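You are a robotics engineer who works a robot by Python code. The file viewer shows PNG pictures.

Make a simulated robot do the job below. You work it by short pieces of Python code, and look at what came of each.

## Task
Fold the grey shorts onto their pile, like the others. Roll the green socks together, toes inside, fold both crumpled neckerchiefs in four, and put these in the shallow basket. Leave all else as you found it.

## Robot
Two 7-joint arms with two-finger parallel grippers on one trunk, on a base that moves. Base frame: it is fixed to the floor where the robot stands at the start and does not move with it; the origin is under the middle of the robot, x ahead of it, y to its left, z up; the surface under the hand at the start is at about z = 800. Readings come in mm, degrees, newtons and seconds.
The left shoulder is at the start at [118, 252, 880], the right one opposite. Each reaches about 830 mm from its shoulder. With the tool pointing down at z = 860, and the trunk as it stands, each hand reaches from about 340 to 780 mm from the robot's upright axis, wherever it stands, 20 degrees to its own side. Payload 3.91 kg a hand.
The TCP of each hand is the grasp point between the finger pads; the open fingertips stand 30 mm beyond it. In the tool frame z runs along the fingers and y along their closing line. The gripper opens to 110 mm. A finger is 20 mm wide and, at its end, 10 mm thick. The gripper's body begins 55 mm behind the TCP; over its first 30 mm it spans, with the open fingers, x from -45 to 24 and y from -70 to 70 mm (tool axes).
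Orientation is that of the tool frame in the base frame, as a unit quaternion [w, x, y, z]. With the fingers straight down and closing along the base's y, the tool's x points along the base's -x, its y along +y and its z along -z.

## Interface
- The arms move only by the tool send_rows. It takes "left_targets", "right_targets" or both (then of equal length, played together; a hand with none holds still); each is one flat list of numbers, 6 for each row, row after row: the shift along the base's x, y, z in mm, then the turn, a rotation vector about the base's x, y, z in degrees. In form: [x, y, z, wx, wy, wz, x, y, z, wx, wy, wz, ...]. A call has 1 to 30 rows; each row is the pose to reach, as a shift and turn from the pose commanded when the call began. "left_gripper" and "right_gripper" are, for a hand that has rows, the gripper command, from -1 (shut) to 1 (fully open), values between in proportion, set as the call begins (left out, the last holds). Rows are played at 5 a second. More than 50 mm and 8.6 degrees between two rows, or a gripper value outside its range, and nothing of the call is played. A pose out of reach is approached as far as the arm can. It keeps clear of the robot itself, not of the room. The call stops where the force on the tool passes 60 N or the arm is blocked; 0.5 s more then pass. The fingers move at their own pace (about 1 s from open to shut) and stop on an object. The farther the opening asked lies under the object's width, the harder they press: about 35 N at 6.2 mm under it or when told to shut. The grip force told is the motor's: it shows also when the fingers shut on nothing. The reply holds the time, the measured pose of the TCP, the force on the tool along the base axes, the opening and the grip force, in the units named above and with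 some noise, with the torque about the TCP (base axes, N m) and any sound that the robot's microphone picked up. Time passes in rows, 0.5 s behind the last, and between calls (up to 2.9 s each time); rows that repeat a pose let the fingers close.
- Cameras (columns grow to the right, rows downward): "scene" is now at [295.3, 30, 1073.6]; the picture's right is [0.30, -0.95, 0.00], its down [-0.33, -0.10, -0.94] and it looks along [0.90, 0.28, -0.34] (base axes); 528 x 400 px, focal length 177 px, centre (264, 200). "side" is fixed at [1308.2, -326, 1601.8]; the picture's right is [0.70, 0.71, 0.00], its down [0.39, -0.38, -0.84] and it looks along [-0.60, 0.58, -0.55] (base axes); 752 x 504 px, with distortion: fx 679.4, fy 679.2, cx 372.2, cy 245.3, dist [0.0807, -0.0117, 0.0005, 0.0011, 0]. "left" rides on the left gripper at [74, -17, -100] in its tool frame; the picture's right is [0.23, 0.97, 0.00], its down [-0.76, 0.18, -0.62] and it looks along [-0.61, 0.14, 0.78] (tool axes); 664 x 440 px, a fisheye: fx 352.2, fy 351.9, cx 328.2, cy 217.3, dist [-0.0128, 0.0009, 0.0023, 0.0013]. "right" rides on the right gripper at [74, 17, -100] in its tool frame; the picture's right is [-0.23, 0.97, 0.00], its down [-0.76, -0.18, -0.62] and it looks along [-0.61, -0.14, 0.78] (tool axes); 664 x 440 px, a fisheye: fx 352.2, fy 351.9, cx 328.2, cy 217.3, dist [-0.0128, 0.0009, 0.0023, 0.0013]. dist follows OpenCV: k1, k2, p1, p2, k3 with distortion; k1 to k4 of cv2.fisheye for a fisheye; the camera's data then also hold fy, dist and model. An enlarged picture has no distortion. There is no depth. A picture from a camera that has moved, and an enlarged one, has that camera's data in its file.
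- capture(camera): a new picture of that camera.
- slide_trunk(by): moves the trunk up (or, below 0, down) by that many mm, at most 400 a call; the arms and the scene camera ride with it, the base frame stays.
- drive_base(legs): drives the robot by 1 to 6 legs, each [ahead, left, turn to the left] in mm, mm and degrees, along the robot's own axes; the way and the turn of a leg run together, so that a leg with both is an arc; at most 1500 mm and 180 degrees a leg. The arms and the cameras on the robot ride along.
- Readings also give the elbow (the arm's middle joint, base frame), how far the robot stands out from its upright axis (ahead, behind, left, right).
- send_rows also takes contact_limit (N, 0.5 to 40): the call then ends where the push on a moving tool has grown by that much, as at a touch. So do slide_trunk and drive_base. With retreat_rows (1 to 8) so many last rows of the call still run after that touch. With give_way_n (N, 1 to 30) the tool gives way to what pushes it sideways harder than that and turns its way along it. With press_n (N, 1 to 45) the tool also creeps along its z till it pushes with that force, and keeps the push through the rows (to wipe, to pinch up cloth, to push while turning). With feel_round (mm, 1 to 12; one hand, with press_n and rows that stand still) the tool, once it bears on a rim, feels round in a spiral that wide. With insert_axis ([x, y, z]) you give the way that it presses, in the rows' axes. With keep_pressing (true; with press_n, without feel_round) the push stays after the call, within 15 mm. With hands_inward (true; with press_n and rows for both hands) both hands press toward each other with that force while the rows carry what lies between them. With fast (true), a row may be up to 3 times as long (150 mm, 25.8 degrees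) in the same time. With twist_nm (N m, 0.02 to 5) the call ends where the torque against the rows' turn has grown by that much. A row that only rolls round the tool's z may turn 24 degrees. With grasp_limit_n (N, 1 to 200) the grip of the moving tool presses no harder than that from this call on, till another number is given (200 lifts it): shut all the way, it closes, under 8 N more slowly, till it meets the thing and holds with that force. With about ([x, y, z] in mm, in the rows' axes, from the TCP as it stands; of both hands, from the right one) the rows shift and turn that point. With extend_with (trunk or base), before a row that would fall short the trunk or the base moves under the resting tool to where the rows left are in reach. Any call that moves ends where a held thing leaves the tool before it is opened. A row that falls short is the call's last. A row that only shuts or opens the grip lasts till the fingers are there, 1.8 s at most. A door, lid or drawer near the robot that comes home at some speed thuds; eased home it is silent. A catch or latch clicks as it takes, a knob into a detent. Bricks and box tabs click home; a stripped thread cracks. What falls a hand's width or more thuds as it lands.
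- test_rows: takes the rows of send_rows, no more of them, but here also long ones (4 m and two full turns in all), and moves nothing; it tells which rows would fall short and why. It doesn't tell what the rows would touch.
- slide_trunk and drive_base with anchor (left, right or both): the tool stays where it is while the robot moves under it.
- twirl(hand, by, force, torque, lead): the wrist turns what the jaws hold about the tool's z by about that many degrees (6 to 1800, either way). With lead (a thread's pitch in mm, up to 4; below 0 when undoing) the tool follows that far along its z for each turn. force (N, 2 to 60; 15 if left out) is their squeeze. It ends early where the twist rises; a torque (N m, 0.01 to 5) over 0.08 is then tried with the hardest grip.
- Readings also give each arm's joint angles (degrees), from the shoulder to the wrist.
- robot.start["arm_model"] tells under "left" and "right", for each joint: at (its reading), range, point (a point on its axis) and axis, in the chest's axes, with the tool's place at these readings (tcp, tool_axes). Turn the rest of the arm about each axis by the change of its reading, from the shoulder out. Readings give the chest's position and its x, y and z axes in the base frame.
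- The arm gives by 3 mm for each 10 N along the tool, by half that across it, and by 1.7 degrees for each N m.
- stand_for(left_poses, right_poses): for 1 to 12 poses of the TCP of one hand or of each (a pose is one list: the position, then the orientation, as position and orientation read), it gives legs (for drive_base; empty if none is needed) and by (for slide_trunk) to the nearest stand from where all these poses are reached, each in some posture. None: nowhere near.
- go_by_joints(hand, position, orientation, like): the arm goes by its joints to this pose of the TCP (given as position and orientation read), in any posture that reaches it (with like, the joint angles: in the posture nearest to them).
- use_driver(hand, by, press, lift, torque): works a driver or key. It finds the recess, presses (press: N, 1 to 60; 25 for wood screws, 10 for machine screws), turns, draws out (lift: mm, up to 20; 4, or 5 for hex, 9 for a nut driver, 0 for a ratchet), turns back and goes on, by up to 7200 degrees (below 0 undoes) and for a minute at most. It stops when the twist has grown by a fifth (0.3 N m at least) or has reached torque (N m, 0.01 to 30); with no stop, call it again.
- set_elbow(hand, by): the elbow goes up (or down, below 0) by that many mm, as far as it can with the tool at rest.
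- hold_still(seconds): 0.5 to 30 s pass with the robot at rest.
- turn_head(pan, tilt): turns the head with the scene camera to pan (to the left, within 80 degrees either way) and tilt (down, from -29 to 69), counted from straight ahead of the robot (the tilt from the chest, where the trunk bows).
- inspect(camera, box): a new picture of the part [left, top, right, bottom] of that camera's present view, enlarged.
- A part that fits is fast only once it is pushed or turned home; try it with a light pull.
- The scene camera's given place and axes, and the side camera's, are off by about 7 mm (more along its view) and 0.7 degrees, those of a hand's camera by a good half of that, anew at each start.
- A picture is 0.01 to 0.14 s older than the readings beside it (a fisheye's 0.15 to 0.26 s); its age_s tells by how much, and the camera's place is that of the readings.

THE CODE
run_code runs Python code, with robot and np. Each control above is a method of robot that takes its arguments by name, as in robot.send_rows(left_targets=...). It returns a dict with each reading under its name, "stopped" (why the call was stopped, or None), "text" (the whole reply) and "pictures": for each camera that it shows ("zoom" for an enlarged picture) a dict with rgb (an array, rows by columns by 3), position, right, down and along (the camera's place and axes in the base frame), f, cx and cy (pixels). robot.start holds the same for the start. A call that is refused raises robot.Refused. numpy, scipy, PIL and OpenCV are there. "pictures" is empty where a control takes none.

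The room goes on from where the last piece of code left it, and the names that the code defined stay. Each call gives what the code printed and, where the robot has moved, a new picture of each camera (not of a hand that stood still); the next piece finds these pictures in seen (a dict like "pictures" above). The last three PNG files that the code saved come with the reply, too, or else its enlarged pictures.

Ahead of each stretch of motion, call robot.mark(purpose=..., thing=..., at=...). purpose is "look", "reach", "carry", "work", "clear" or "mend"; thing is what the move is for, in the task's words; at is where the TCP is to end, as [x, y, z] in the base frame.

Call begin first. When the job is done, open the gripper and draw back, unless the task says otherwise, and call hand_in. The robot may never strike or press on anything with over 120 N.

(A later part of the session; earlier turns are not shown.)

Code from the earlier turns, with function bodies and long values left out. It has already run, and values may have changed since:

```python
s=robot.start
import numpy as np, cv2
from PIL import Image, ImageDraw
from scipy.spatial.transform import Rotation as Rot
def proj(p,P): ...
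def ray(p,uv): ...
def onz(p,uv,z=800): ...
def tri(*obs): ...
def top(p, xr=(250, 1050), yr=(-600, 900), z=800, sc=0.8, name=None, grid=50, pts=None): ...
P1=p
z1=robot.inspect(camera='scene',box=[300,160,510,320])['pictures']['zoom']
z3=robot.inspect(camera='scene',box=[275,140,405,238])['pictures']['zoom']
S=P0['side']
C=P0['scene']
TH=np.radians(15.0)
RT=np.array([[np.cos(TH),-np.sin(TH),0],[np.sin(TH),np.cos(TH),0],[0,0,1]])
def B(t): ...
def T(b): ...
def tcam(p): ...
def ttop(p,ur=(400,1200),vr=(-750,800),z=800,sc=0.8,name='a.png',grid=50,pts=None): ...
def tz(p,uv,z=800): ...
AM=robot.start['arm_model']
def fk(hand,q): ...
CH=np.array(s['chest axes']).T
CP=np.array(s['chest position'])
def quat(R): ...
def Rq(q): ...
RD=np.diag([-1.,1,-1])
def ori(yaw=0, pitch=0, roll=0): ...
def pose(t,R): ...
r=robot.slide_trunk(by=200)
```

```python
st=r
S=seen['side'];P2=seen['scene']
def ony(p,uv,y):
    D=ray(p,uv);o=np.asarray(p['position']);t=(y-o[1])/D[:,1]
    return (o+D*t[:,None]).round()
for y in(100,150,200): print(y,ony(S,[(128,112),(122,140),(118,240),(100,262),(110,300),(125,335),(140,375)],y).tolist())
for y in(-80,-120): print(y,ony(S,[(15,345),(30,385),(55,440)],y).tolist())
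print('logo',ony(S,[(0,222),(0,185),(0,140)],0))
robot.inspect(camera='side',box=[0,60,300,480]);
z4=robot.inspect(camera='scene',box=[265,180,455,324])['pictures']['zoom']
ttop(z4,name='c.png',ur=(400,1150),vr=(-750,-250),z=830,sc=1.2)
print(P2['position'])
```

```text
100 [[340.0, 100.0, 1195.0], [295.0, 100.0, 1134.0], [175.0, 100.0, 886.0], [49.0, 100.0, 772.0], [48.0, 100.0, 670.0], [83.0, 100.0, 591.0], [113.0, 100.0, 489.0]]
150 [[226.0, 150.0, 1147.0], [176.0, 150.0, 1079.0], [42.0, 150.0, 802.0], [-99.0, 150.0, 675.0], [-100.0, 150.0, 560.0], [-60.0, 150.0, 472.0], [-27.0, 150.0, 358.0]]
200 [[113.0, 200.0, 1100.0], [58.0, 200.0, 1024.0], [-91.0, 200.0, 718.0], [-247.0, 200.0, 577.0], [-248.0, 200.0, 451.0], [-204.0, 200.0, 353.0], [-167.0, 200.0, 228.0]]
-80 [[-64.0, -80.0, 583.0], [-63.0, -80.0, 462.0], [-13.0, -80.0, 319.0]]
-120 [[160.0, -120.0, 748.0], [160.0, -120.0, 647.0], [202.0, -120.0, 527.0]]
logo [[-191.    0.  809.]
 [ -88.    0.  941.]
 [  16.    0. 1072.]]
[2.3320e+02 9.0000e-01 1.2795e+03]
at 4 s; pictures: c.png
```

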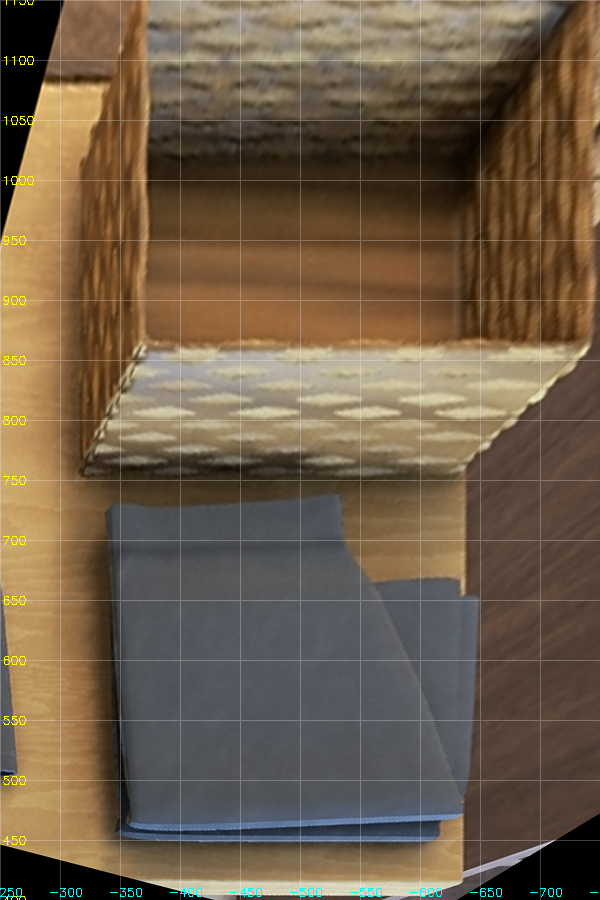

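```python
from scipy.interpolate import PchipInterpolator, CubicSpline
from scipy.spatial.transform import RotationSpline, Slerp
ST={'r':st}
def upd(r):
    if 'left_position' in r: ST['r']=r
    return r
def cur(h):
    r=ST['r'];return T(r[h+'_position']),Rq(r[h+'_orientation'])
def stand():
    x,y,a=ST['r']['robot x, y, heading'];t=T([x,y,0]);return np.array([t[0],t[1],a-15.0])
def Rz(a): return Rot.from_euler('z',a,degrees=True).as_matrix()
def emu(t,R,S1):
    S0=stand();M=Rz(S0[2]-S1[2])
    return M@(np.asarray(t,float)-[S1[0],S1[1],0])+[S0[0],S0[1],0],M@R
def torows(h,poses,base=None):
    t0,R0=base if base is not None else cur(h);o=[]
    for t,R in poses:
        o+=list(B(np.asarray(t,float)-t0))+list(np.degrees(Rot.from_matrix(R@R0.T).as_rotvec()))
    return [round(float(v),2) for v in o]
def test(L=None,Rr=None):
    kw={}
    if L is not None: kw['left_targets']=torows('left',L)
    if Rr is not None: kw['right_targets']=torows('right',Rr)
    try: r=robot.test_rows(**kw)
    except robot.Refused as e: return 'REFUSED '+str(e)
    return r['text']
print(stand())
def E(S1,lst): return [emu(t,R,S1) for t,R in lst]
# option 1: left far, right near
for U0,hd,Va,Vb in[(240,-15,320,0),(240,-20,340,20),(220,-15,320,0)]:
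    Sa=(U0,Va,hd);Sb=(U0,Vb,hd)
    L=E(Sa,[([975,240,930],ori(0,30)),([975,240,826],ori(0,30)),([975,205,930],ori(0,30))])+E(Sb,[([975,-136,835],ori(0,30,20))])
    Rr=E(Sa,[([555,350,930],ori()),([555,350,830],ori()),([555,212,1000],ori())])+E(Sb,[([555,-250,835],ori(0,0,35))])
    print(U0,hd,test(L,Rr))
for U0,hd,Va,Vb in[(240,15,100,-220),(240,20,100,-220)]:
    Sa=(U0,Va,hd);Sb=(U0,Vb,hd)
    Rr=E(Sa,[([975,240,930],ori(0,30)),([975,240,826],ori(0,30)),([975,205,930],ori(0,30))])+E(Sb,[([975,-136,835],ori(0,30,20))])
    L=E(Sa,[([555,350,930],ori()),([555,350,830],ori()),([555,212,1000],ori())])+E(Sb,[([555,-250,835],ori(0,0,35))])
    print(U0,hd,test(L,Rr))
```

```text
[ -0.21077171  -3.87757338 -15.2       ]
240 -15 left hand would fall short: row 1, 2, 3, 4 (row 1: joint 2 at its end (1 is at the shoulder); short by 140.0 mm and 7.0 degrees; the last pose is in reach with the trunk moved by -150.0 mm; with extend_with the robot looks for a place from which the rows are in reach)
240 -20 left hand would fall short: row 1, 2, 3, 4 (row 1: joint 2 at its end (1 is at the shoulder); short by 105.0 mm and 6.0 degrees; the last pose is in reach with the trunk moved by -50.0 mm; with extend_with the robot looks for a place from which the rows are in reach)
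220 -15 left hand would fall short: row 1, 2, 3, 4 (row 1: joint 2 at its end (1 is at the shoulder); short by 151.0 mm and 8.0 degrees; no clear posture reaches the last pose from here; it does with the base 100.0 mm ahead and 0.0 to the left; it does with the tool turned by [-14.0, -20.0, -17.0] degrees about the base axes; with extend_with the robot looks for a place from which the rows are in reach)
240 15 left hand would fall short: row 3, 4 (row 3: joint 2 at its end (1 is at the shoulder); short by 131.0 mm and 0.0 degrees; no clear posture reaches the last pose from here; it does with the base -71.0 mm ahead and -71.0 to the left; it does with the tool turned by [-29.0, 8.0, 0.0] degrees about the base axes; with extend_with the robot looks for a place from which the rows are in reach)
240 20 left hand would fall short: row 3, 4 (row 3: joint 1, 2 at its end (1 is at the shoulder); short by 184.0 mm and 0.0 degrees; no clear posture reaches the last pose from here; it does with the base 0.0 mm ahead and -100.0 to the left and the trunk moved by 150.0; it does with the tool turned by [-28.0, 10.0, 0.0] degrees about the base axes; with extend_with the robot looks for a place from which the rows are in reach)
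at 4 s; pictures: scene, side
```

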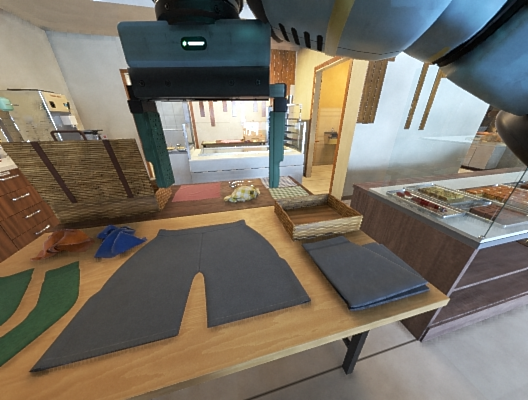

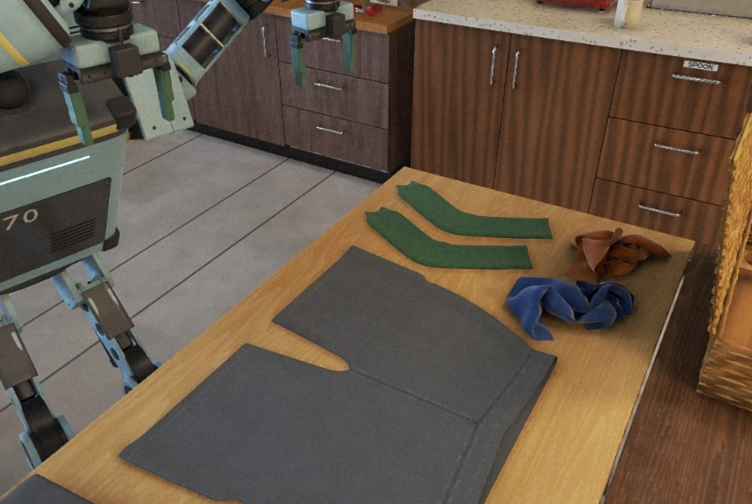

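```python
from scipy.optimize import least_squares
def chest(S1=None):
    r=ST['r'];C=RT.T@np.array(r['chest axes']).T;p=T(r['chest position'])
    if S1 is not None:
        S0=stand();M=Rz(S1[2]-S0[2]);p=M@(p-[S0[0],S0[1],0])+[S1[0],S1[1],0];C=M@C
    return p,C
def ik(h,t,R,S1=None,q0=None,qp=None,w=0.05):
    p,C=chest(S1);tt=C.T@(np.asarray(t,float)-p);Rt=C.T@RT.T@R
    rg=np.array(AM[h]['range']);mid=rg.mean(1);half=(rg[:,1]-rg[:,0])/2
    if qp is None: qp=mid
    def f(q):
        x,Rr,_,_=fk(h,q)
        return np.r_[x-tt,3*np.degrees(Rot.from_matrix(Rr@Rt.T).as_rotvec()),w*(q-qp)*100/half*0.2,2*((q-mid)/half)**6]
    s=least_squares(f,np.clip(q0 if q0 is not None else mid,rg[:,0]+2,rg[:,1]-2),bounds=(rg[:,0]+1,rg[:,1]-1),max_nfev=60)
    x,Rr,pts,_=fk(h,s.x)
    return s.x,np.linalg.norm(s.fun[:6]),pts@C.T+p
QN={'left':np.array([80,40,-40,80,0,-60,0.]),'right':np.array([80,40,-40,80,0,-60,0.])}
rng=np.random.default_rng(0)
def sols(h,t,R,S1,n=12):
    rg=np.array(AM[h]['range']);out=[]
    for i in range(n):
        q,e,pts=ik(h,t,R,S1,q0=rg[:,0]+rng.random(7)*(rg[:,1]-rg[:,0]))
        if e<4 and not any(np.abs(q-o[0]).max()<10 for o in out): out.append((q,e,pts))
    for q,e,pts in out: print('  ',h,q.round(),round(e,1),'elbow',pts[3].round(),'wrist',pts[5].round())
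Sa=(240,320,-15);Sb=(240,0,-15)
print('far');sols('left',[975,240,826],ori(0,30),Sa)
print('near');sols('right',[555,350,830],ori(),Sa)
print('far end');sols('left',[975,-136,835],ori(0,30,20),Sb)
print('near end');sols('right',[555,-250,835],ori(0,0,35),Sb)
print('typ');sols('left',[740,150,830],ori(),(240,0,0));sols('right',[740,-150,830],ori(),(240,0,0))
```

```text
far
   left [106.   9. -76.  54.  45. -75.  62.] 0.1 elbow [ 695.  487. 1000.] wrist [880. 240. 991.]
   left [ 116.    9.  -99.   54. -116.   66. -111.] 0.0 elbow [ 703.  486. 1048.] wrist [880. 240. 991.]
   left [ 97.   5. -55.  54.  27. -81.  53.] 0.0 elbow [679. 472. 960.] wrist [880. 240. 991.]
near
   right [116.  -7. -97. 108.  83. -86. 100.] 0.0 elbow [ 579.   43. 1046.] wrist [ 555.  350. 1020.]
   right [119.  -7. -99. 108. -95.  83. -80.] 0.0 elbow [ 581.   45. 1062.] wrist [ 555.  350. 1020.]
far end
near end
   right [ 74.  58. -53. 128.  93. -75.  44.] 0.0 elbow [ 322. -556.  947.] wrist [ 555. -359.  991.]
   right [  83.   61.  -64.  128.  -84.   69. -136.] 0.0 elbow [ 327. -566.  976.] wrist [ 555. -359.  991.]
   right [ 100.   63.  -83.  128.  -80.   60. -137.] 0.1 elbow [ 336. -575. 1019.] wrist [ 555. -359.  991.]
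   right [-19. 146.  18. 128. -12.  20. 167.] 0.2 elbow [ 428. -491. 1239.] wrist [ 555. -359.  991.]
typ
   left [114.  35. -91. 103.  83. -86.  68.] 0.0 elbow [ 599.  424. 1044.] wrist [ 740.  150. 1020.]
   left [ 118.   35.  -96.  103.  -94.   83. -111.] 0.0 elbow [ 601.  423. 1061.] wrist [ 740.  150. 1020.]
   left [ -56.  146.   76.  103.  -91.   77. -111.] 0.1 elbow [ 604.  419. 1087.] wrist [ 740.  150. 1020.]
   right [114.  37. -91. 104.  83. -86.  68.] 0.0 elbow [ 597. -422. 1043.] wrist [ 740. -150. 1020.]
   right [-52. 145.  71. 104.  92. -74.  68.] 0.1 elbow [ 603. -413. 1105.] wrist [ 740. -150. 1020.]
   right [ -52.  145.   70.  104.  -88.   73. -112.] 0.1 elbow [ 603. -413. 1106.] wrist [ 740. -150. 1020.]
   right [ 125.   36. -105.  104.  -90.   77. -112.] 0.1 elbow [ 602. -417. 1090.] wrist [ 740. -150. 1020.]
at 4 s; pictures: none, as the robot has not moved
```

```python
print('cabinet foot',tz(seen['left'],[(640,115),(600,210)],0), tz(S,[(300,160),(390,180)],0))
def brief(r):
    upd(r)
    print('t',r.get('time_s'),'stopped',r.get('stopped'),'stand',stand().round(1),'trunk',r.get('trunk travel left (down, up)'))
    for h in('left','right'):
        t,R=cur(h);Rt=RT.T@R
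        print(' ',h,t.round(1),'z',Rt[:,2].round(2),'y',Rt[:,1].round(2),'F',T(r[h+'_wrist_force']).round(1),'open',r[h+'_opening'],'grip',r[h+'_grip_force'],'q',np.round(r[h+'_joint angles']).astype(int).tolist(),'elb',T(r[h+'_elbow']).round())
    known=('time_s','left_','right_','trunk travel','robot x','stands out','chest ','head pan')
    for l in r['text'].split('\n'):
        if l and not l.startswith(known): print('  >>',l)
    return r
def drive(U,V,hd,**kw):
    S0=stand();d=Rz(-S0[2])@np.array([U-S0[0],V-S0[1],0])
    return brief(robot.drive_base(legs=[[float(d[0]),float(d[1]),float(hd-S0[2])]],**kw))
def mark(p,th,t): robot.mark(purpose=p,thing=th,at=[round(float(v),1) for v in B(t)])
mark('reach','grey shorts',[975,240,830])
r=drive(240,285,-15.2)
```

```text
cabinet foot [[ 788.3 1954.5    0. ]
 [1398.7 1924.8    0. ]] [[-807.5 1957.1    0. ]
 [-287.  2003.3    0. ]]
t 8.1 stopped None stand [236.2 287.5 -14.6] trunk [-344.0, 170.0]
  left [ 686.   682.8 1179.9] z [ 0.   -0.01 -1.  ] y [ 0.26  0.97 -0.01] F [ 0.   0.  -0.1] open 109.9 grip 0.1 q [50, 121, 6, 100, 126, -108, 12] elb [ 419.  793. 1255.]
  right [ 665.4  233.6 1236.6] z [ 0. -0. -1.] y [ 0.25  0.97 -0.  ] F [-0.2  0.3 -0.3] open 109.9 grip 0.1 q [158, -4, -76, 60, -61, 115, -105] elb [ 511.    9. 1283.]
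at 8 s; pictures: scene, right, left, side
```

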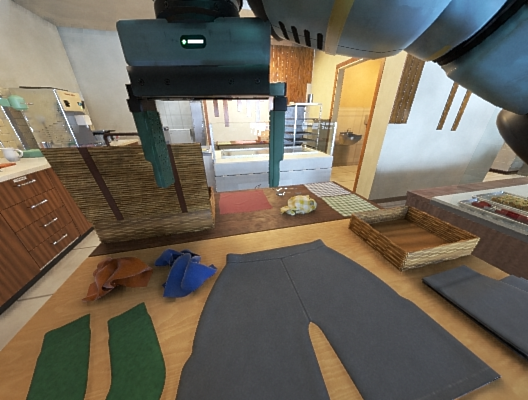

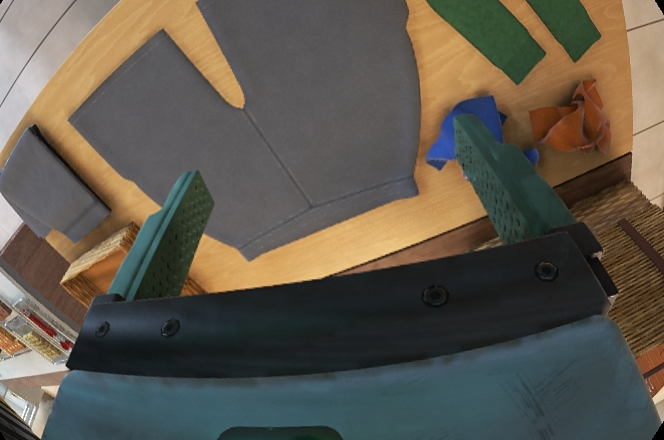

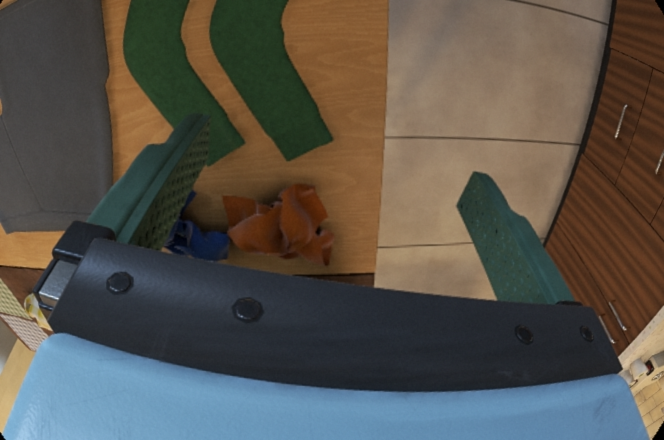

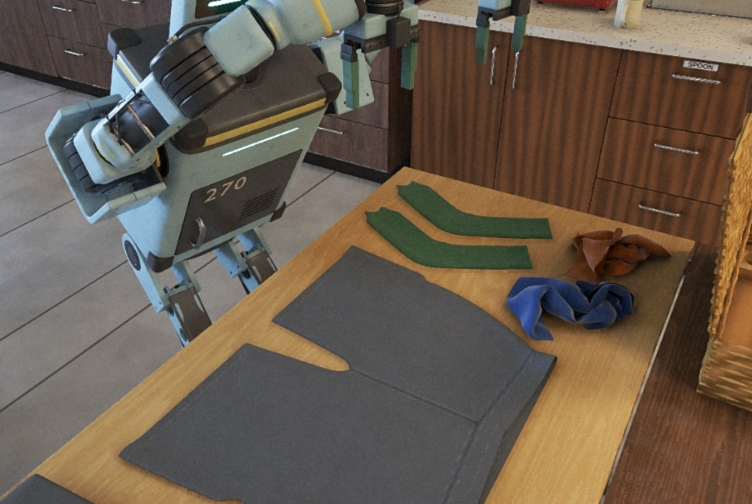

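```python
P3=dict(seen)
ttop(P3['right'],name='a.png',ur=(450,1200),vr=(-400,800),sc=1.0)
ttop(P3['scene'],name='b.png',ur=(450,1200),vr=(-400,800),sc=1.0)
z=robot.inspect(camera='right',box=[200,150,440,290])['pictures']['zoom']
Image.fromarray(z['rgb']).save('c.png')
```

```text
at 8 s; pictures: a.png, b.png, c.png
```

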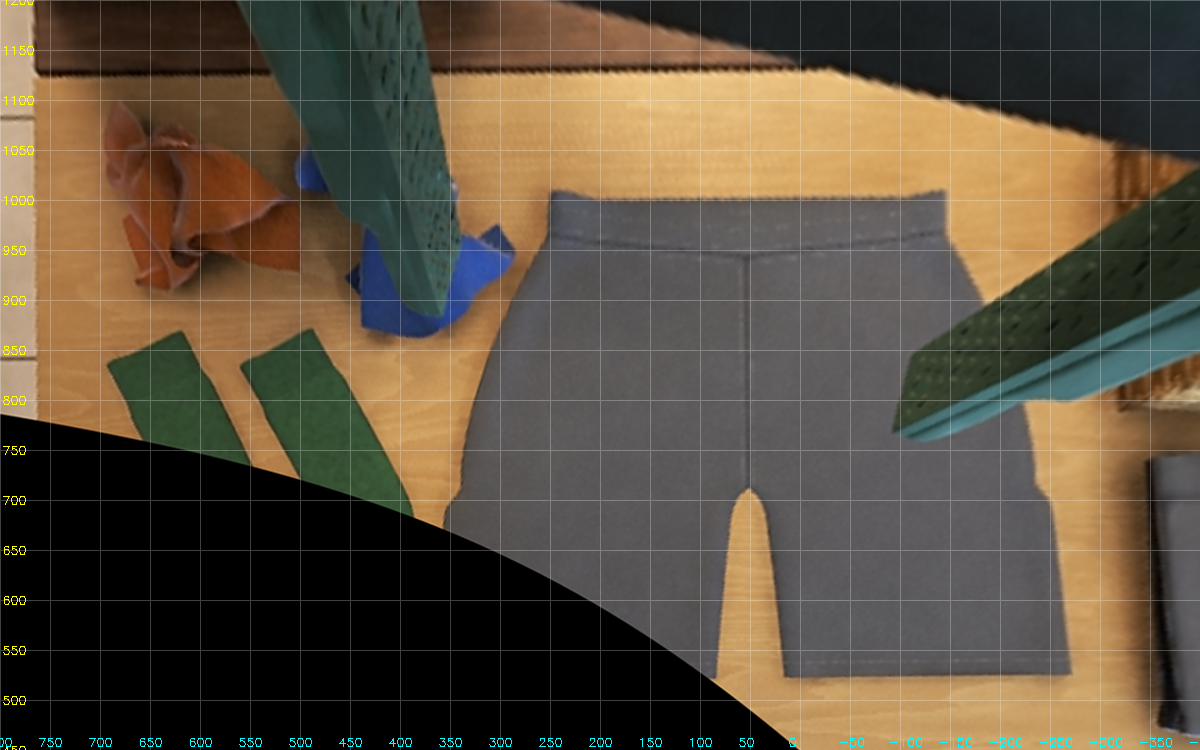

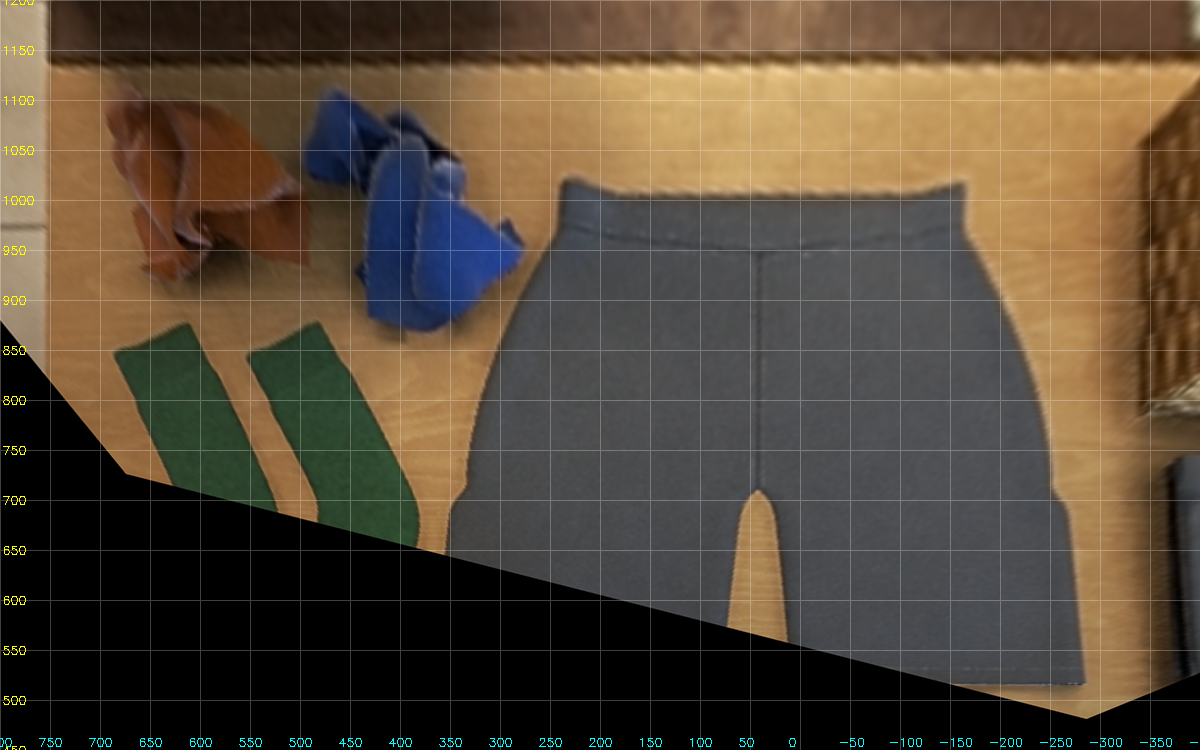

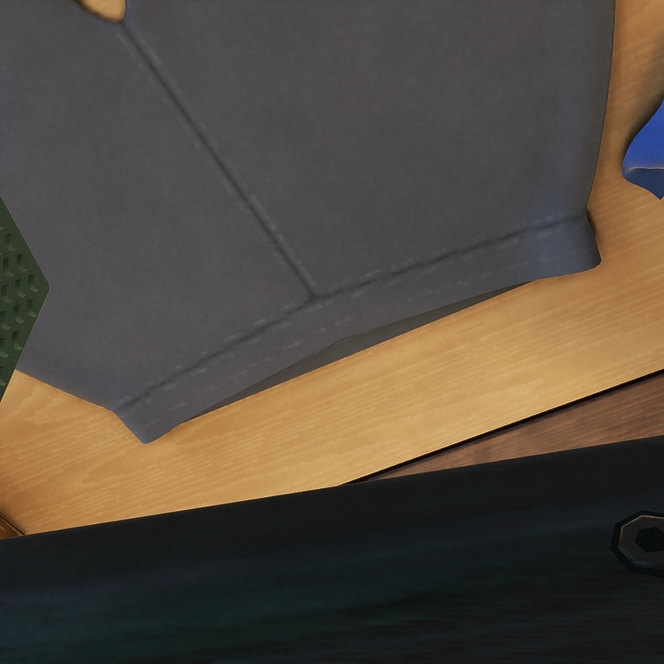

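```python
def gj(h,t,R,like):
    return brief(robot.go_by_joints(hand=h,position=[float(v) for v in B(t)],orientation=quat(R),like=[float(v) for v in like]))
qL,e,pts=ik('left',[945,234,940],ori(0,32),q0=np.array([116,15,-90,54,55,-70,62.]),qp=np.array([116,15,-90,54,55,-70,62.]),w=0.3);print(qL.round(),e,pts[3])
qR,e,pts=ik('right',[550,320,950],ori(),q0=np.array([116,-7,-97,108,83,-86,100.]),qp=np.array([116,-7,-97,108,83,-86,100.]),w=0.3);print(qR.round(),e,pts[3])
mark('reach','grey shorts',[963,234,830])
r=gj('left',[945,234,940],ori(0,32),qL)
```

```text
[123.  20. -89.  74.  61. -81.  71.] 0.07348581392630718 [ 708.33016834  510.82682577 1089.17333187]
[129.  -8. -85. 107.  99. -92. 100.] 0.02323656240997377 [ 575.94199763   12.82255085 1127.015378  ]
t 12.7 stopped None stand [236.2 287.6 -14.6] trunk [-344.0, 170.0]
  left [945.1 233.4 939.9] z [ 0.53 -0.   -0.85] y [ 0.  1. -0.] F [-0.3 -0.2 -0.5] open 109.9 grip 0.0 q [120, 20, -84, 74, 58, -83, 70] elb [ 708.  510. 1077.]
  right [ 665.3  233.7 1236.7] z [ 0. -0. -1.] y [ 0.25  0.97 -0.  ] F [-0.2 -0.  -0.2] open 109.9 grip 0.0 q [158, -4, -76, 61, -61, 115, -105] elb [ 511.    9. 1283.]
at 13 s; pictures: scene, left, side
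```

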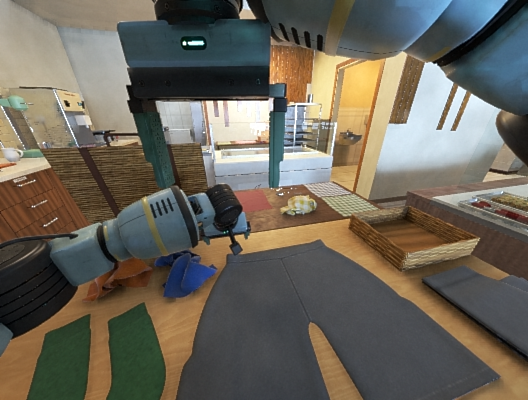

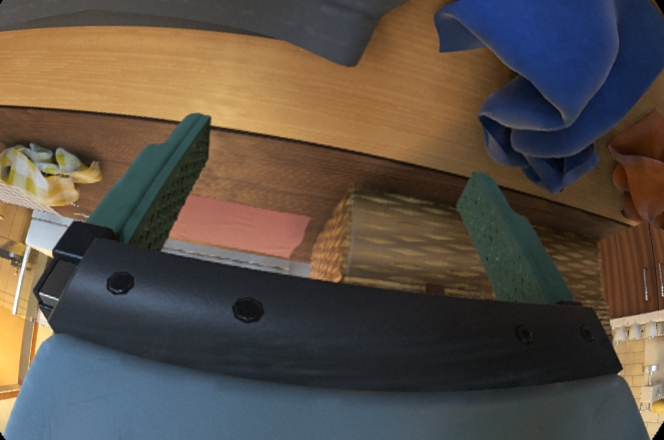

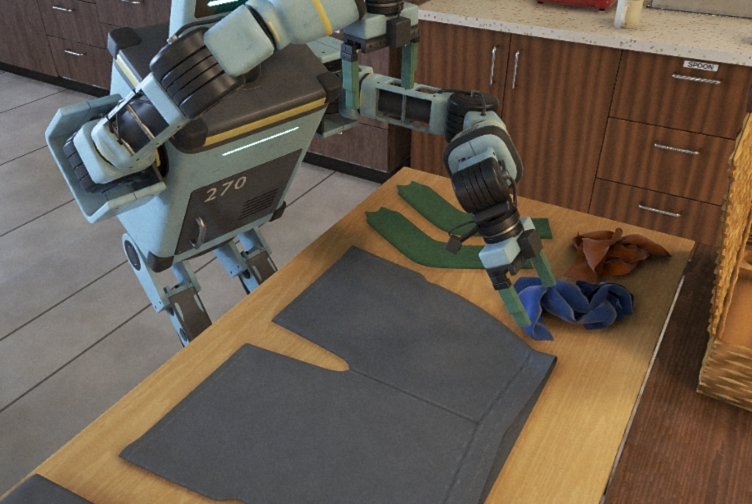

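```python
print('waist corner from left cam',tz(seen['left'],[(356,66)],812),tz(seen['left'],[(356,66)],800))
mark('reach','grey shorts',[552,354,830])
try:
    r=gj('right',[560,325,940],ori(),qR)
except robot.Refused as e: print(e)
Sa=tuple(stand());Sb=(Sa[0],Sa[1]-310,Sa[2])
L=E(Sa,[([963,234,831],ori(0,32)),([963,205,925],ori(0,32))])+E(Sb,[([960,-142,840],ori(0,35,20))])
Rr=E(Sa,[([552,354,830],ori()),([552,215,1000],ori())])+E(Sb,[([552,-262,838],ori(0,0,35))])
print(test(L,Rr))
```

```text
waist corner from left cam [[999.1 247.6 812. ]] [[1010.8  249.7  800. ]]
t 19.4 stopped None stand [236.2 287.6 -14.6] trunk [-344.0, 170.0]
  left [945.1 234.4 940.1] z [ 0.53 -0.   -0.85] y [ 0.  1. -0.] F [-0.1 -0.3 -0.5] open 109.9 grip 0.1 q [120, 20, -84, 74, 58, -83, 70] elb [ 708.  510. 1076.]
  right [559.9 325.3 940.1] z [-0. -0. -1.] y [ 0.  1. -0.] F [-0.2  0.1 -0.1] open 109.9 grip 0.1 q [127, -8, -86, 105, 97, -92, 99] elb [ 577.   17. 1117.]
every row is in reach
at 19 s; pictures: scene, right, side
```

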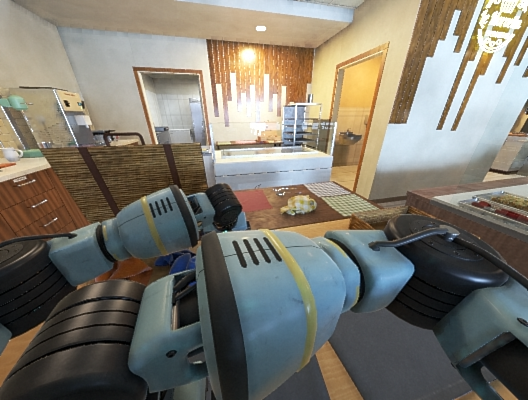

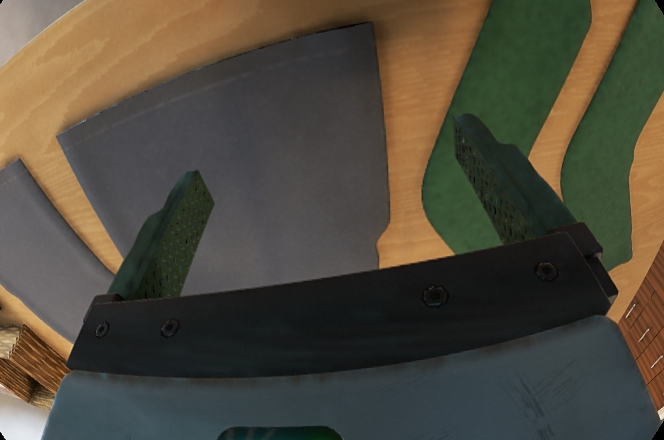

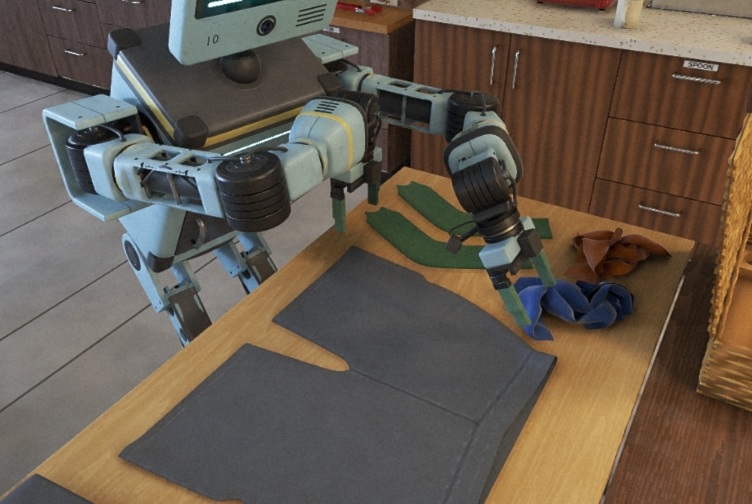

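```python
print('hem corner',tz(seen['right'],[(372,22),(378,70),(58,135)],803))
def G(mm): return float(np.clip(mm/55.0-1,-1,1))
def curve(h,wps,N=400,lin=False):
    t0,R0=cur(h);P=[t0];Rs=[R0]
    for w in wps:
        P.append(np.asarray(w[0],float));Rs.append(w[1] if w[1] is not None else Rs[-1])
    return np.array(P),Rs
def plan(W,v=36,w=7.0,lin=False,ease=True,n=None):
    # W: {hand:[(t,R),...]} same number of waypoints; returns {hand:[(t,R)..]} rows
    D={h:curve(h,W[h]) for h in W}
    K=len(next(iter(W.values())))
    seg=np.zeros(K)
    for h,(P,Rs) in D.items():
        for i in range(K):
            a=np.degrees(Rot.from_matrix(Rs[i+1]@Rs[i].T).magnitude())
            seg[i]=max(seg[i],np.linalg.norm(P[i+1]-P[i])/v,a/w,0.3)
    s=np.r_[0,np.cumsum(seg)];ss=np.linspace(0,s[-1],600);F={}
    for h,(P,Rs) in D.items():
        fp=(lambda x,P=P:np.stack([np.interp(x,s,P[:,k]) for k in range(3)],1)) if (lin or K==1) else PchipInterpolator(s,P)
        F[h]=(fp,Slerp(s,Rot.from_matrix(np.array(Rs))))
    c=np.zeros(len(ss)-1)
    for h,(fp,fr) in F.items():
        p=fp(ss);R=fr(ss)
        c=np.maximum(c,np.maximum(np.linalg.norm(np.diff(p,axis=0),axis=1)/v,np.degrees((R[1:]*R[:-1].inv()).magnitude())/w))
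    C=np.r_[0,np.cumsum(c+1e-9)]
    nn=n or max(1,int(np.ceil(C[-1]+(1.6 if ease and C[-1]>1 else 0))))
    wt=np.ones(nn)
    if ease and nn>=4: wt[0]=0.45;wt[1]=0.85;wt[-1]=0.35;wt[-2]=0.75
    x=np.clip(np.interp(np.cumsum(wt)/wt.sum()*C[-1],C,ss),0,s[-1])
    return {h:list(zip(F[h][0](x),F[h][1](x).as_matrix())) for h in F}
def send(rows,gl=None,gr=None,quiet=False,**kw):
    n=len(next(iter(rows.values())));r=None
    parts=int(np.ceil(n/30));ix=np.linspace(0,n,parts+1).round().astype(int)
    for a,b in zip(ix[:-1],ix[1:]):
        k=dict(kw)
        for h in rows: k[h+'_targets']=torows(h,rows[h][a:b])
        if gl is not None: k['left_gripper']=G(gl)
        if gr is not None: k['right_gripper']=G(gr)
        r=upd(robot.send_rows(**k))
        if r['stopped']: break
    if not quiet or r['stopped']: brief(r)
    return r
def mv(L=None,R=None,gl=None,gr=None,v=36,w=7.0,lin=False,n=None,check=True,quiet=False,**kw):
    W={}
    if L is not None: W['left']=L
    if R is not None: W['right']=R
    rows=plan(W,v,w,lin,n=n)
    if check:
        m=len(next(iter(rows.values())));ix=np.unique(np.linspace(0,m-1,min(m,30)).round().astype(int))
        sub={h:[rows[h][i] for i in ix] for h in rows}
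        tx=test(sub.get('left'),sub.get('right'))
        if 'every row is in reach' not in tx: raise RuntimeError(tx)
    return send(rows,gl,gr,quiet=quiet,**kw)
def still(hands,n=3,gl=None,gr=None,quiet=False,**kw):
    k=dict(kw)
    for h in hands: k[h+'_targets']=[0.0]*(6*n)
    if gl is not None: k['left_gripper']=G(gl)
    if gr is not None: k['right_gripper']=G(gr)
    r=upd(robot.send_rows(**k))
    if not quiet or r['stopped']: brief(r)
    return r
mark('reach','grey shorts',[962,231,831])
r=mv(L=[([960,231,880],None),([960,231,842],None)],R=[([548,351,880],None),([548,351,840],None)],gl=46,gr=46,v=30)
```

```text
hem corner [[519.5 364.5 803. ]
 [553.8 362.2 803. ]
 [522.9  83.1 803. ]]
t 21.0 stopped None stand [236.2 287.6 -14.6] trunk [-344.0, 170.0]
  left [960.1 231.  841.9] z [ 0.53 -0.   -0.85] y [-0.  1. -0.] F [-0.1 -0.2 -0.3] open 45.5 grip 0.0 q [112, 17, -88, 67, 52, -74, 70] elb [ 704.  497. 1028.]
  right [548.4 350.9 840. ] z [-0. -0. -1.] y [ 0.  1. -0.] F [-0.1  0.3 -0.1] open 45.9 grip 0.1 q [119, -13, -97, 102, 86, -84, 101] elb [ 579.   46. 1062.]
  >> left joints allow a turn about the tool's z of: [250.0, -120.0]
  >> right joints allow a turn about the tool's z of: [70.0, -270.0]
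at 21 s; pictures: scene, right, left, side
```

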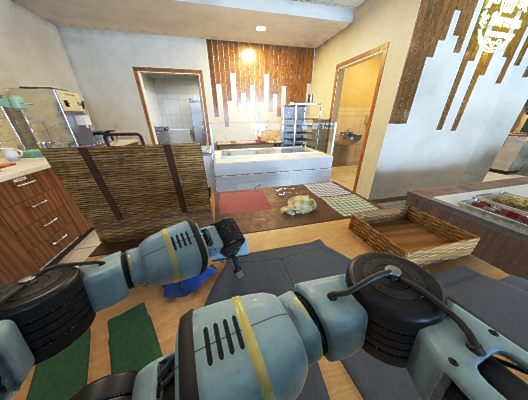

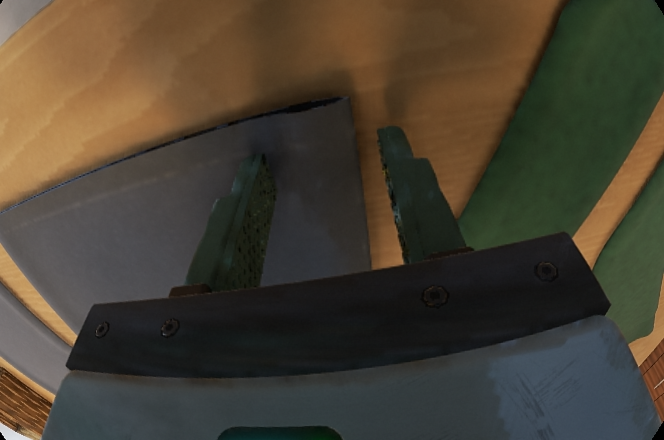

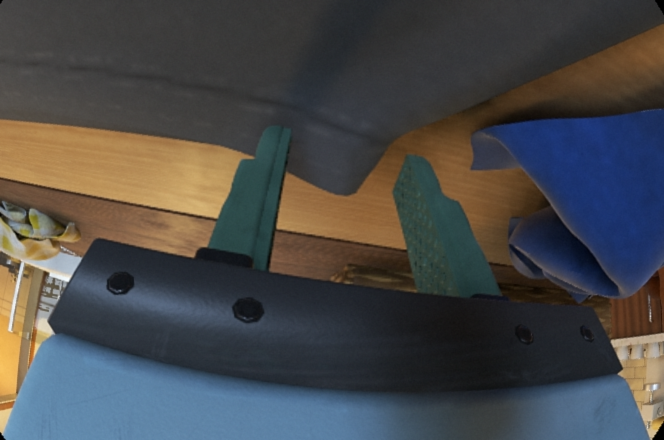

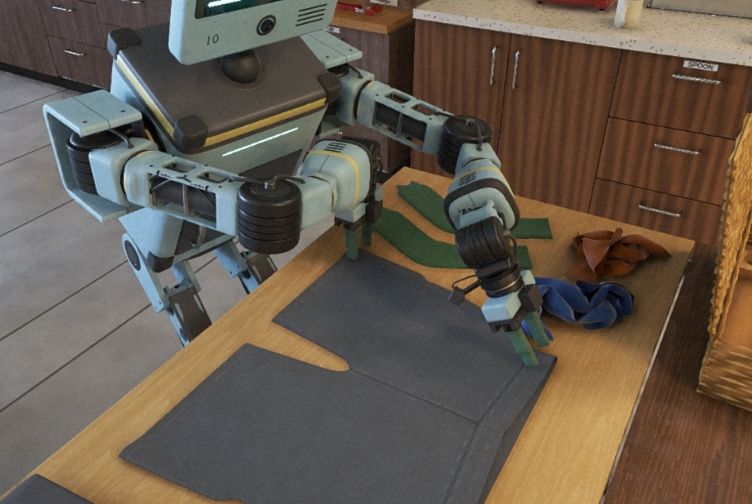

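```python
mark('work','grey shorts',[960,231,831])
try:
    r=still(['left','right'],n=5,press_n=7,insert_axis=[0,0,-1])
except robot.Refused as e:
    print(e)
    r=still(['left','right'],n=5,press_n=7)
```

```text
t 22.1 stopped None stand [236.2 287.6 -14.6] trunk [-344.0, 170.0]
  left [960.4 230.8 834.4] z [ 0.53 -0.01 -0.85] y [-0.    1.   -0.01] F [-0.9  1.4  7. ] open 45.5 grip 0.0 q [111, 17, -88, 67, 51, -73, 71] elb [ 702.  496. 1023.]
  right [547.7 351.2 833.1] z [ 0. -0. -1.] y [-0.  1. -0.] F [ 1.3 -0.6  7. ] open 46.2 grip 0.5 q [118, -14, -98, 102, 85, -84, 101] elb [ 578.   47. 1059.]
  >> left joints allow a turn about the tool's z of: [250.0, -120.0]
  >> right joints allow a turn about the tool's z of: [70.0, -270.0]
at 22 s; pictures: scene, right, left, side
```

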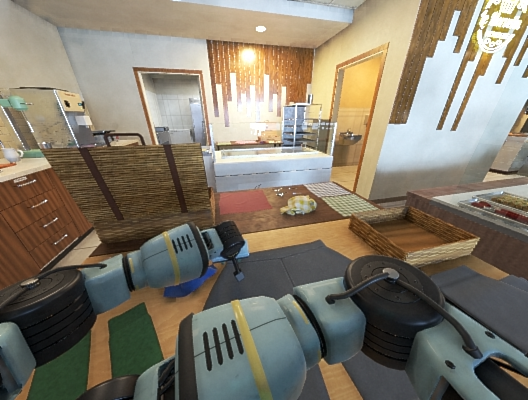

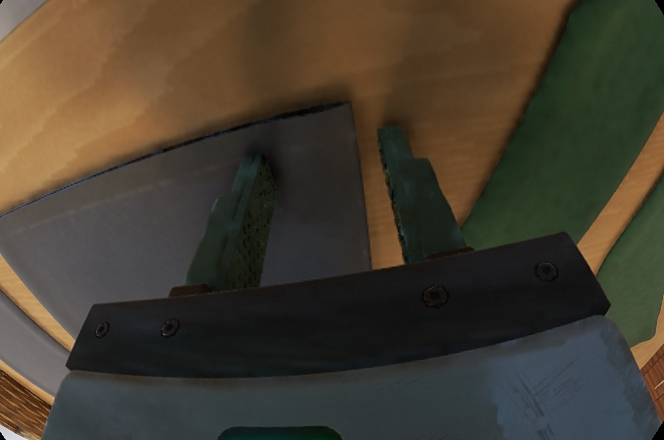

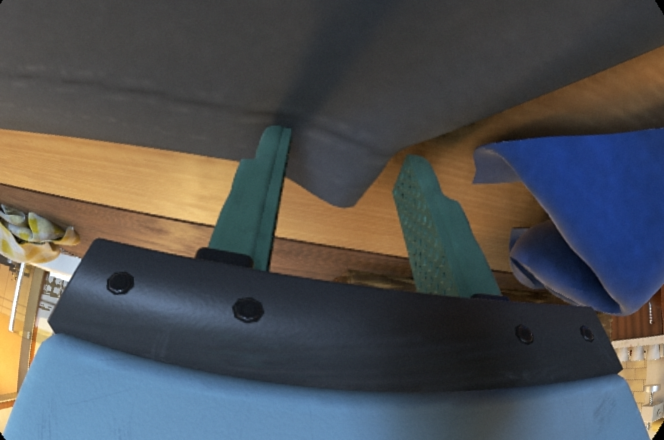

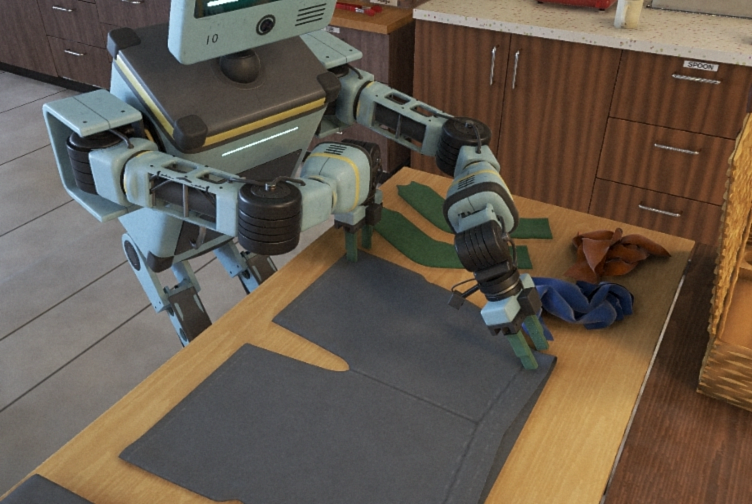

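```python
r=still(['left','right'],n=7,gl=0,gr=0,press_n=7,insert_axis=[0,0,-1],grasp_limit_n=35)
```

```text
t 24.3 stopped None stand [236.2 287.6 -14.6] trunk [-344.0, 170.0]
  left [959.7 229.1 834.7] z [ 0.53 -0.01 -0.85] y [ 0.    1.   -0.01] F [-1.3 -1.2  7.2] open 8.2 grip 19.3 q [111, 17, -87, 67, 51, -73, 71] elb [ 703.  496. 1022.]
  right [548.  350.7 833.3] z [ 0. -0. -1.] y [-0.  1. -0.] F [ 0.6 -2.   7. ] open 2.6 grip 34.7 q [118, -13, -98, 102, 86, -84, 101] elb [ 578.   46. 1058.]
  >> left joints allow a turn about the tool's z of: [250.0, -120.0]
  >> right joints allow a turn about the tool's z of: [70.0, -270.0]
at 24 s; pictures: scene, right, left, side
```

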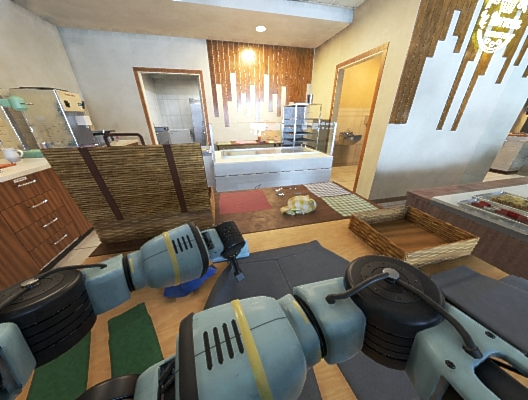

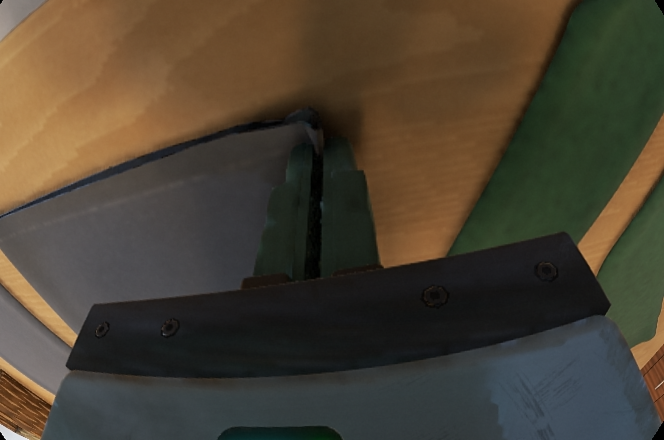

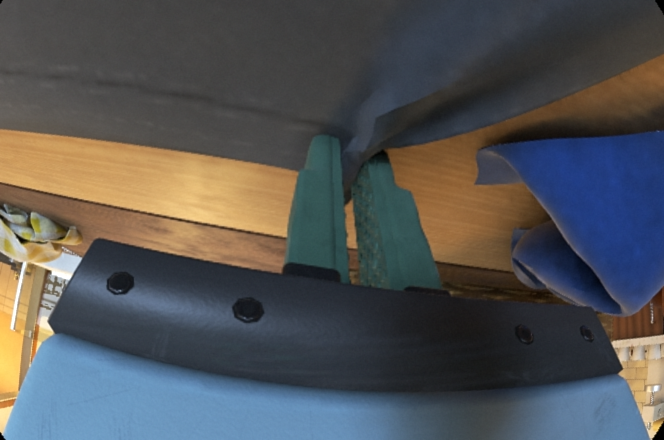

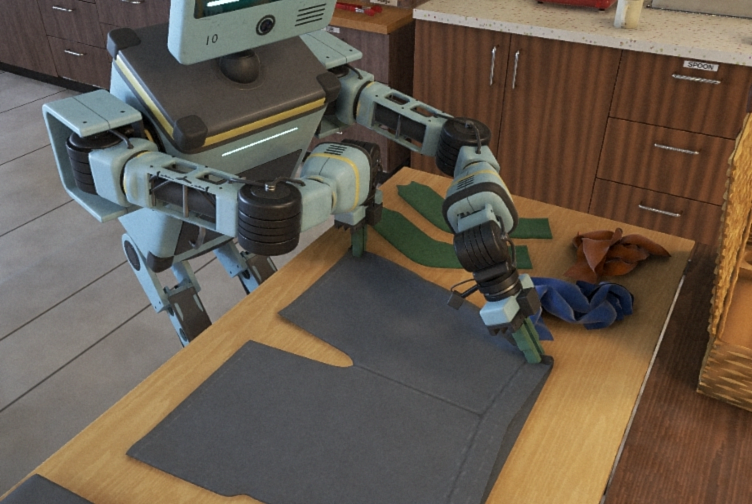

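```python
ttop(seen['side'],name='a.png',vr=(-400,800),sc=1.0)
robot.inspect(camera='right',box=[240,70,400,230]);robot.inspect(camera='left',box=[270,80,430,240]);
```

```text
at 24 s; pictures: a.png
```

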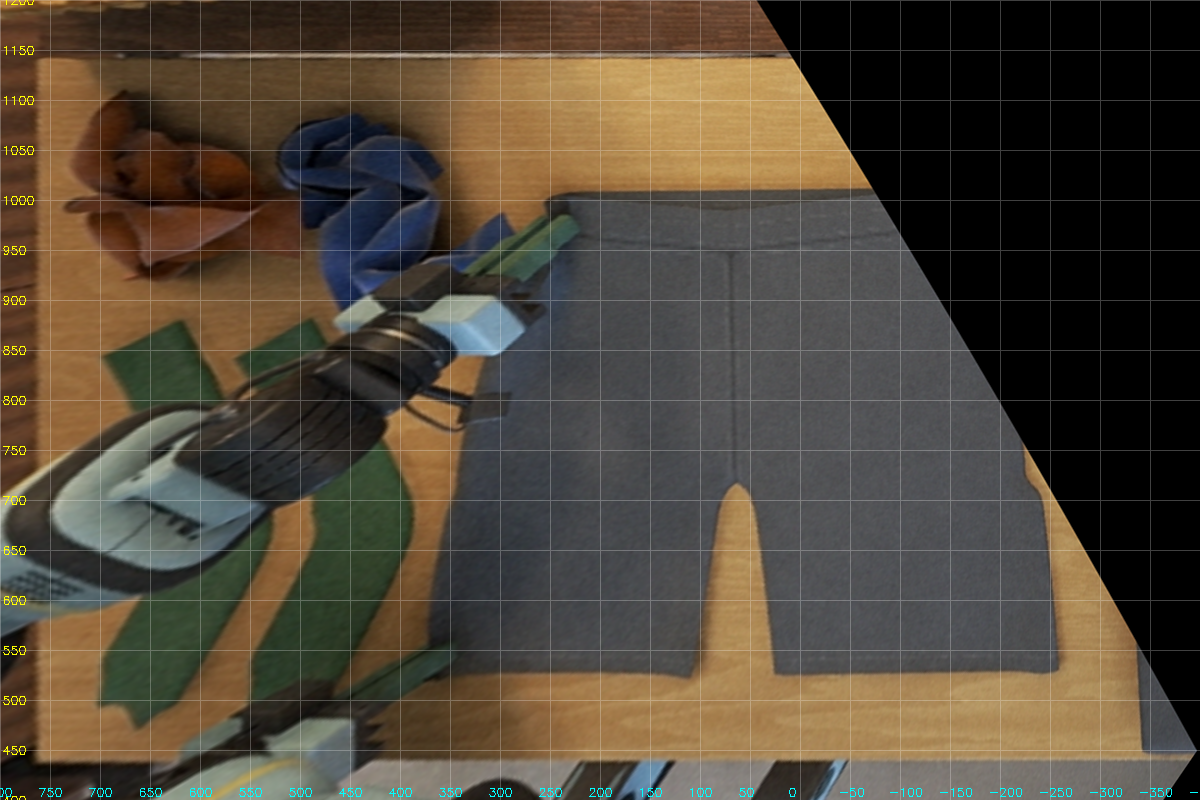

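```python
def tp(tip,R): return (np.asarray(tip,float)-30*(RT.T@R)[:,2],R)
def tip(h):
    t,R=cur(h);return t+30*(RT.T@R)[:,2]
print(tip('left'),tip('right'))
mark('work','grey shorts',[548,-238,840])
r=mv(L=[tp([976,222,845],ori(0,32)),tp([976,198,890],ori(0,33))],R=[tp([548,325,875],ori()),tp([548,215,965],ori(0,0,0))],v=26,gl=0,gr=0)
```

```text
[975.72816885 228.9052849  809.34079604] [548.08740741 350.57908969 803.30030023]
t 26.9 stopped None stand [236.2 287.6 -14.6] trunk [-344.0, 170.0]
  left [959.5 199.5 910.5] z [ 0.54  0.   -0.84] y [-0.01  1.    0.  ] F [-0.9 -0.2 -1.1] open 7.9 grip 17.5 q [116, 12, -84, 64, 53, -80, 68] elb [ 704.  467. 1058.]
  right [547.9 215.2 992.1] z [-0. -0. -1.] y [-0.  1. -0.] F [ 0.2  0.4 -0.4] open 2.6 grip 34.8 q [130, 10, -78, 120, 104, -98, 97] elb [ 555.  -90. 1136.]
  >> left joints allow a turn about the tool's z of: [240.0, -140.0]
  >> right joints allow a turn about the tool's z of: [80.0, -270.0]
at 27 s; pictures: scene, right, left, side
```

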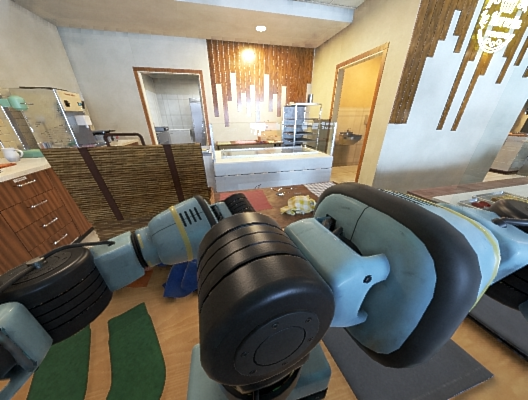

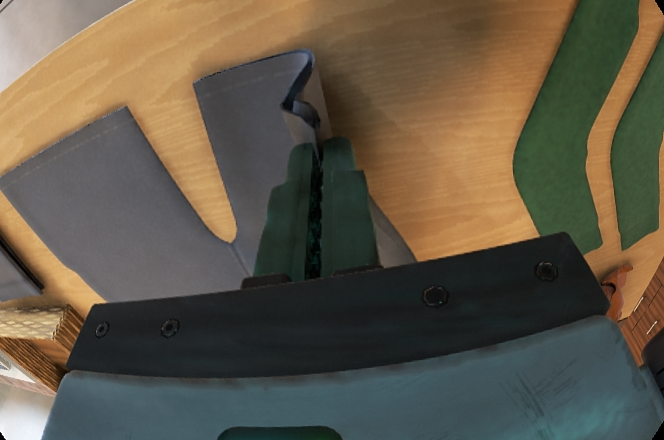

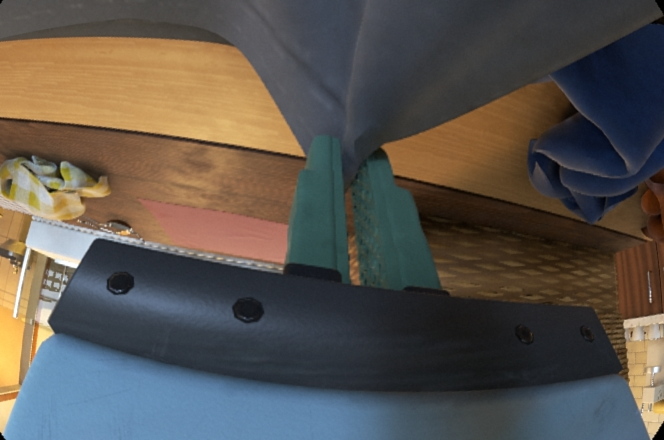

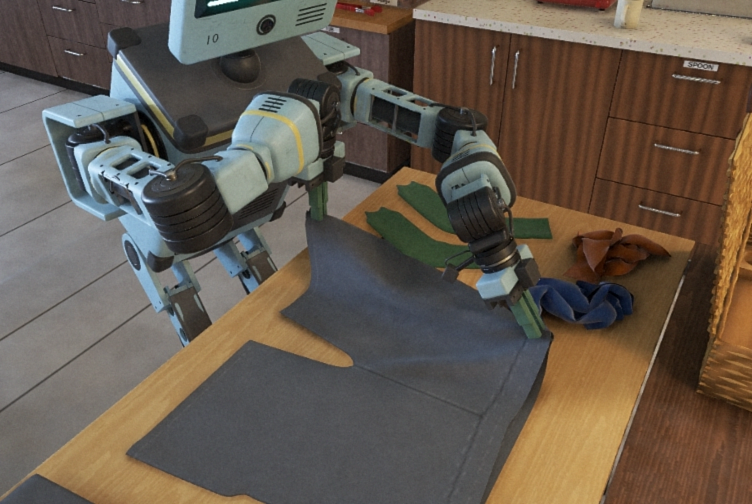

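```python
S0=stand()
r=drive(S0[0],S0[1]-265,S0[2])
print(tip('left'),tip('right'))
ttop(robot.capture(camera='side')['pictures']['side'],name='a.png',vr=(-400,800),sc=1.0);
```

```text
t 30.7 stopped None stand [237.3  17.7 -14.8] trunk [-345.0, 170.0]
  left [959.6 -63.  910.5] z [ 0.54  0.01 -0.84] y [-0.01  1.    0.  ] F [-0.9  0.2 -1. ] open 7.9 grip 17.2 q [116, 12, -84, 64, 53, -80, 68] elb [ 704.  203. 1058.]
  right [548.1 -49.3 992.1] z [ 0.    0.01 -1.  ] y [-0.    1.    0.01] F [ 0.3  0.2 -0.7] open 2.6 grip 34.2 q [129, 11, -78, 120, 104, -97, 97] elb [ 555. -356. 1135.]
[975.80171758 -62.79720801 885.25856507] [548.18847873 -49.17067844 962.10060029]
at 31 s; pictures: scene, right, left, side, a.png
```

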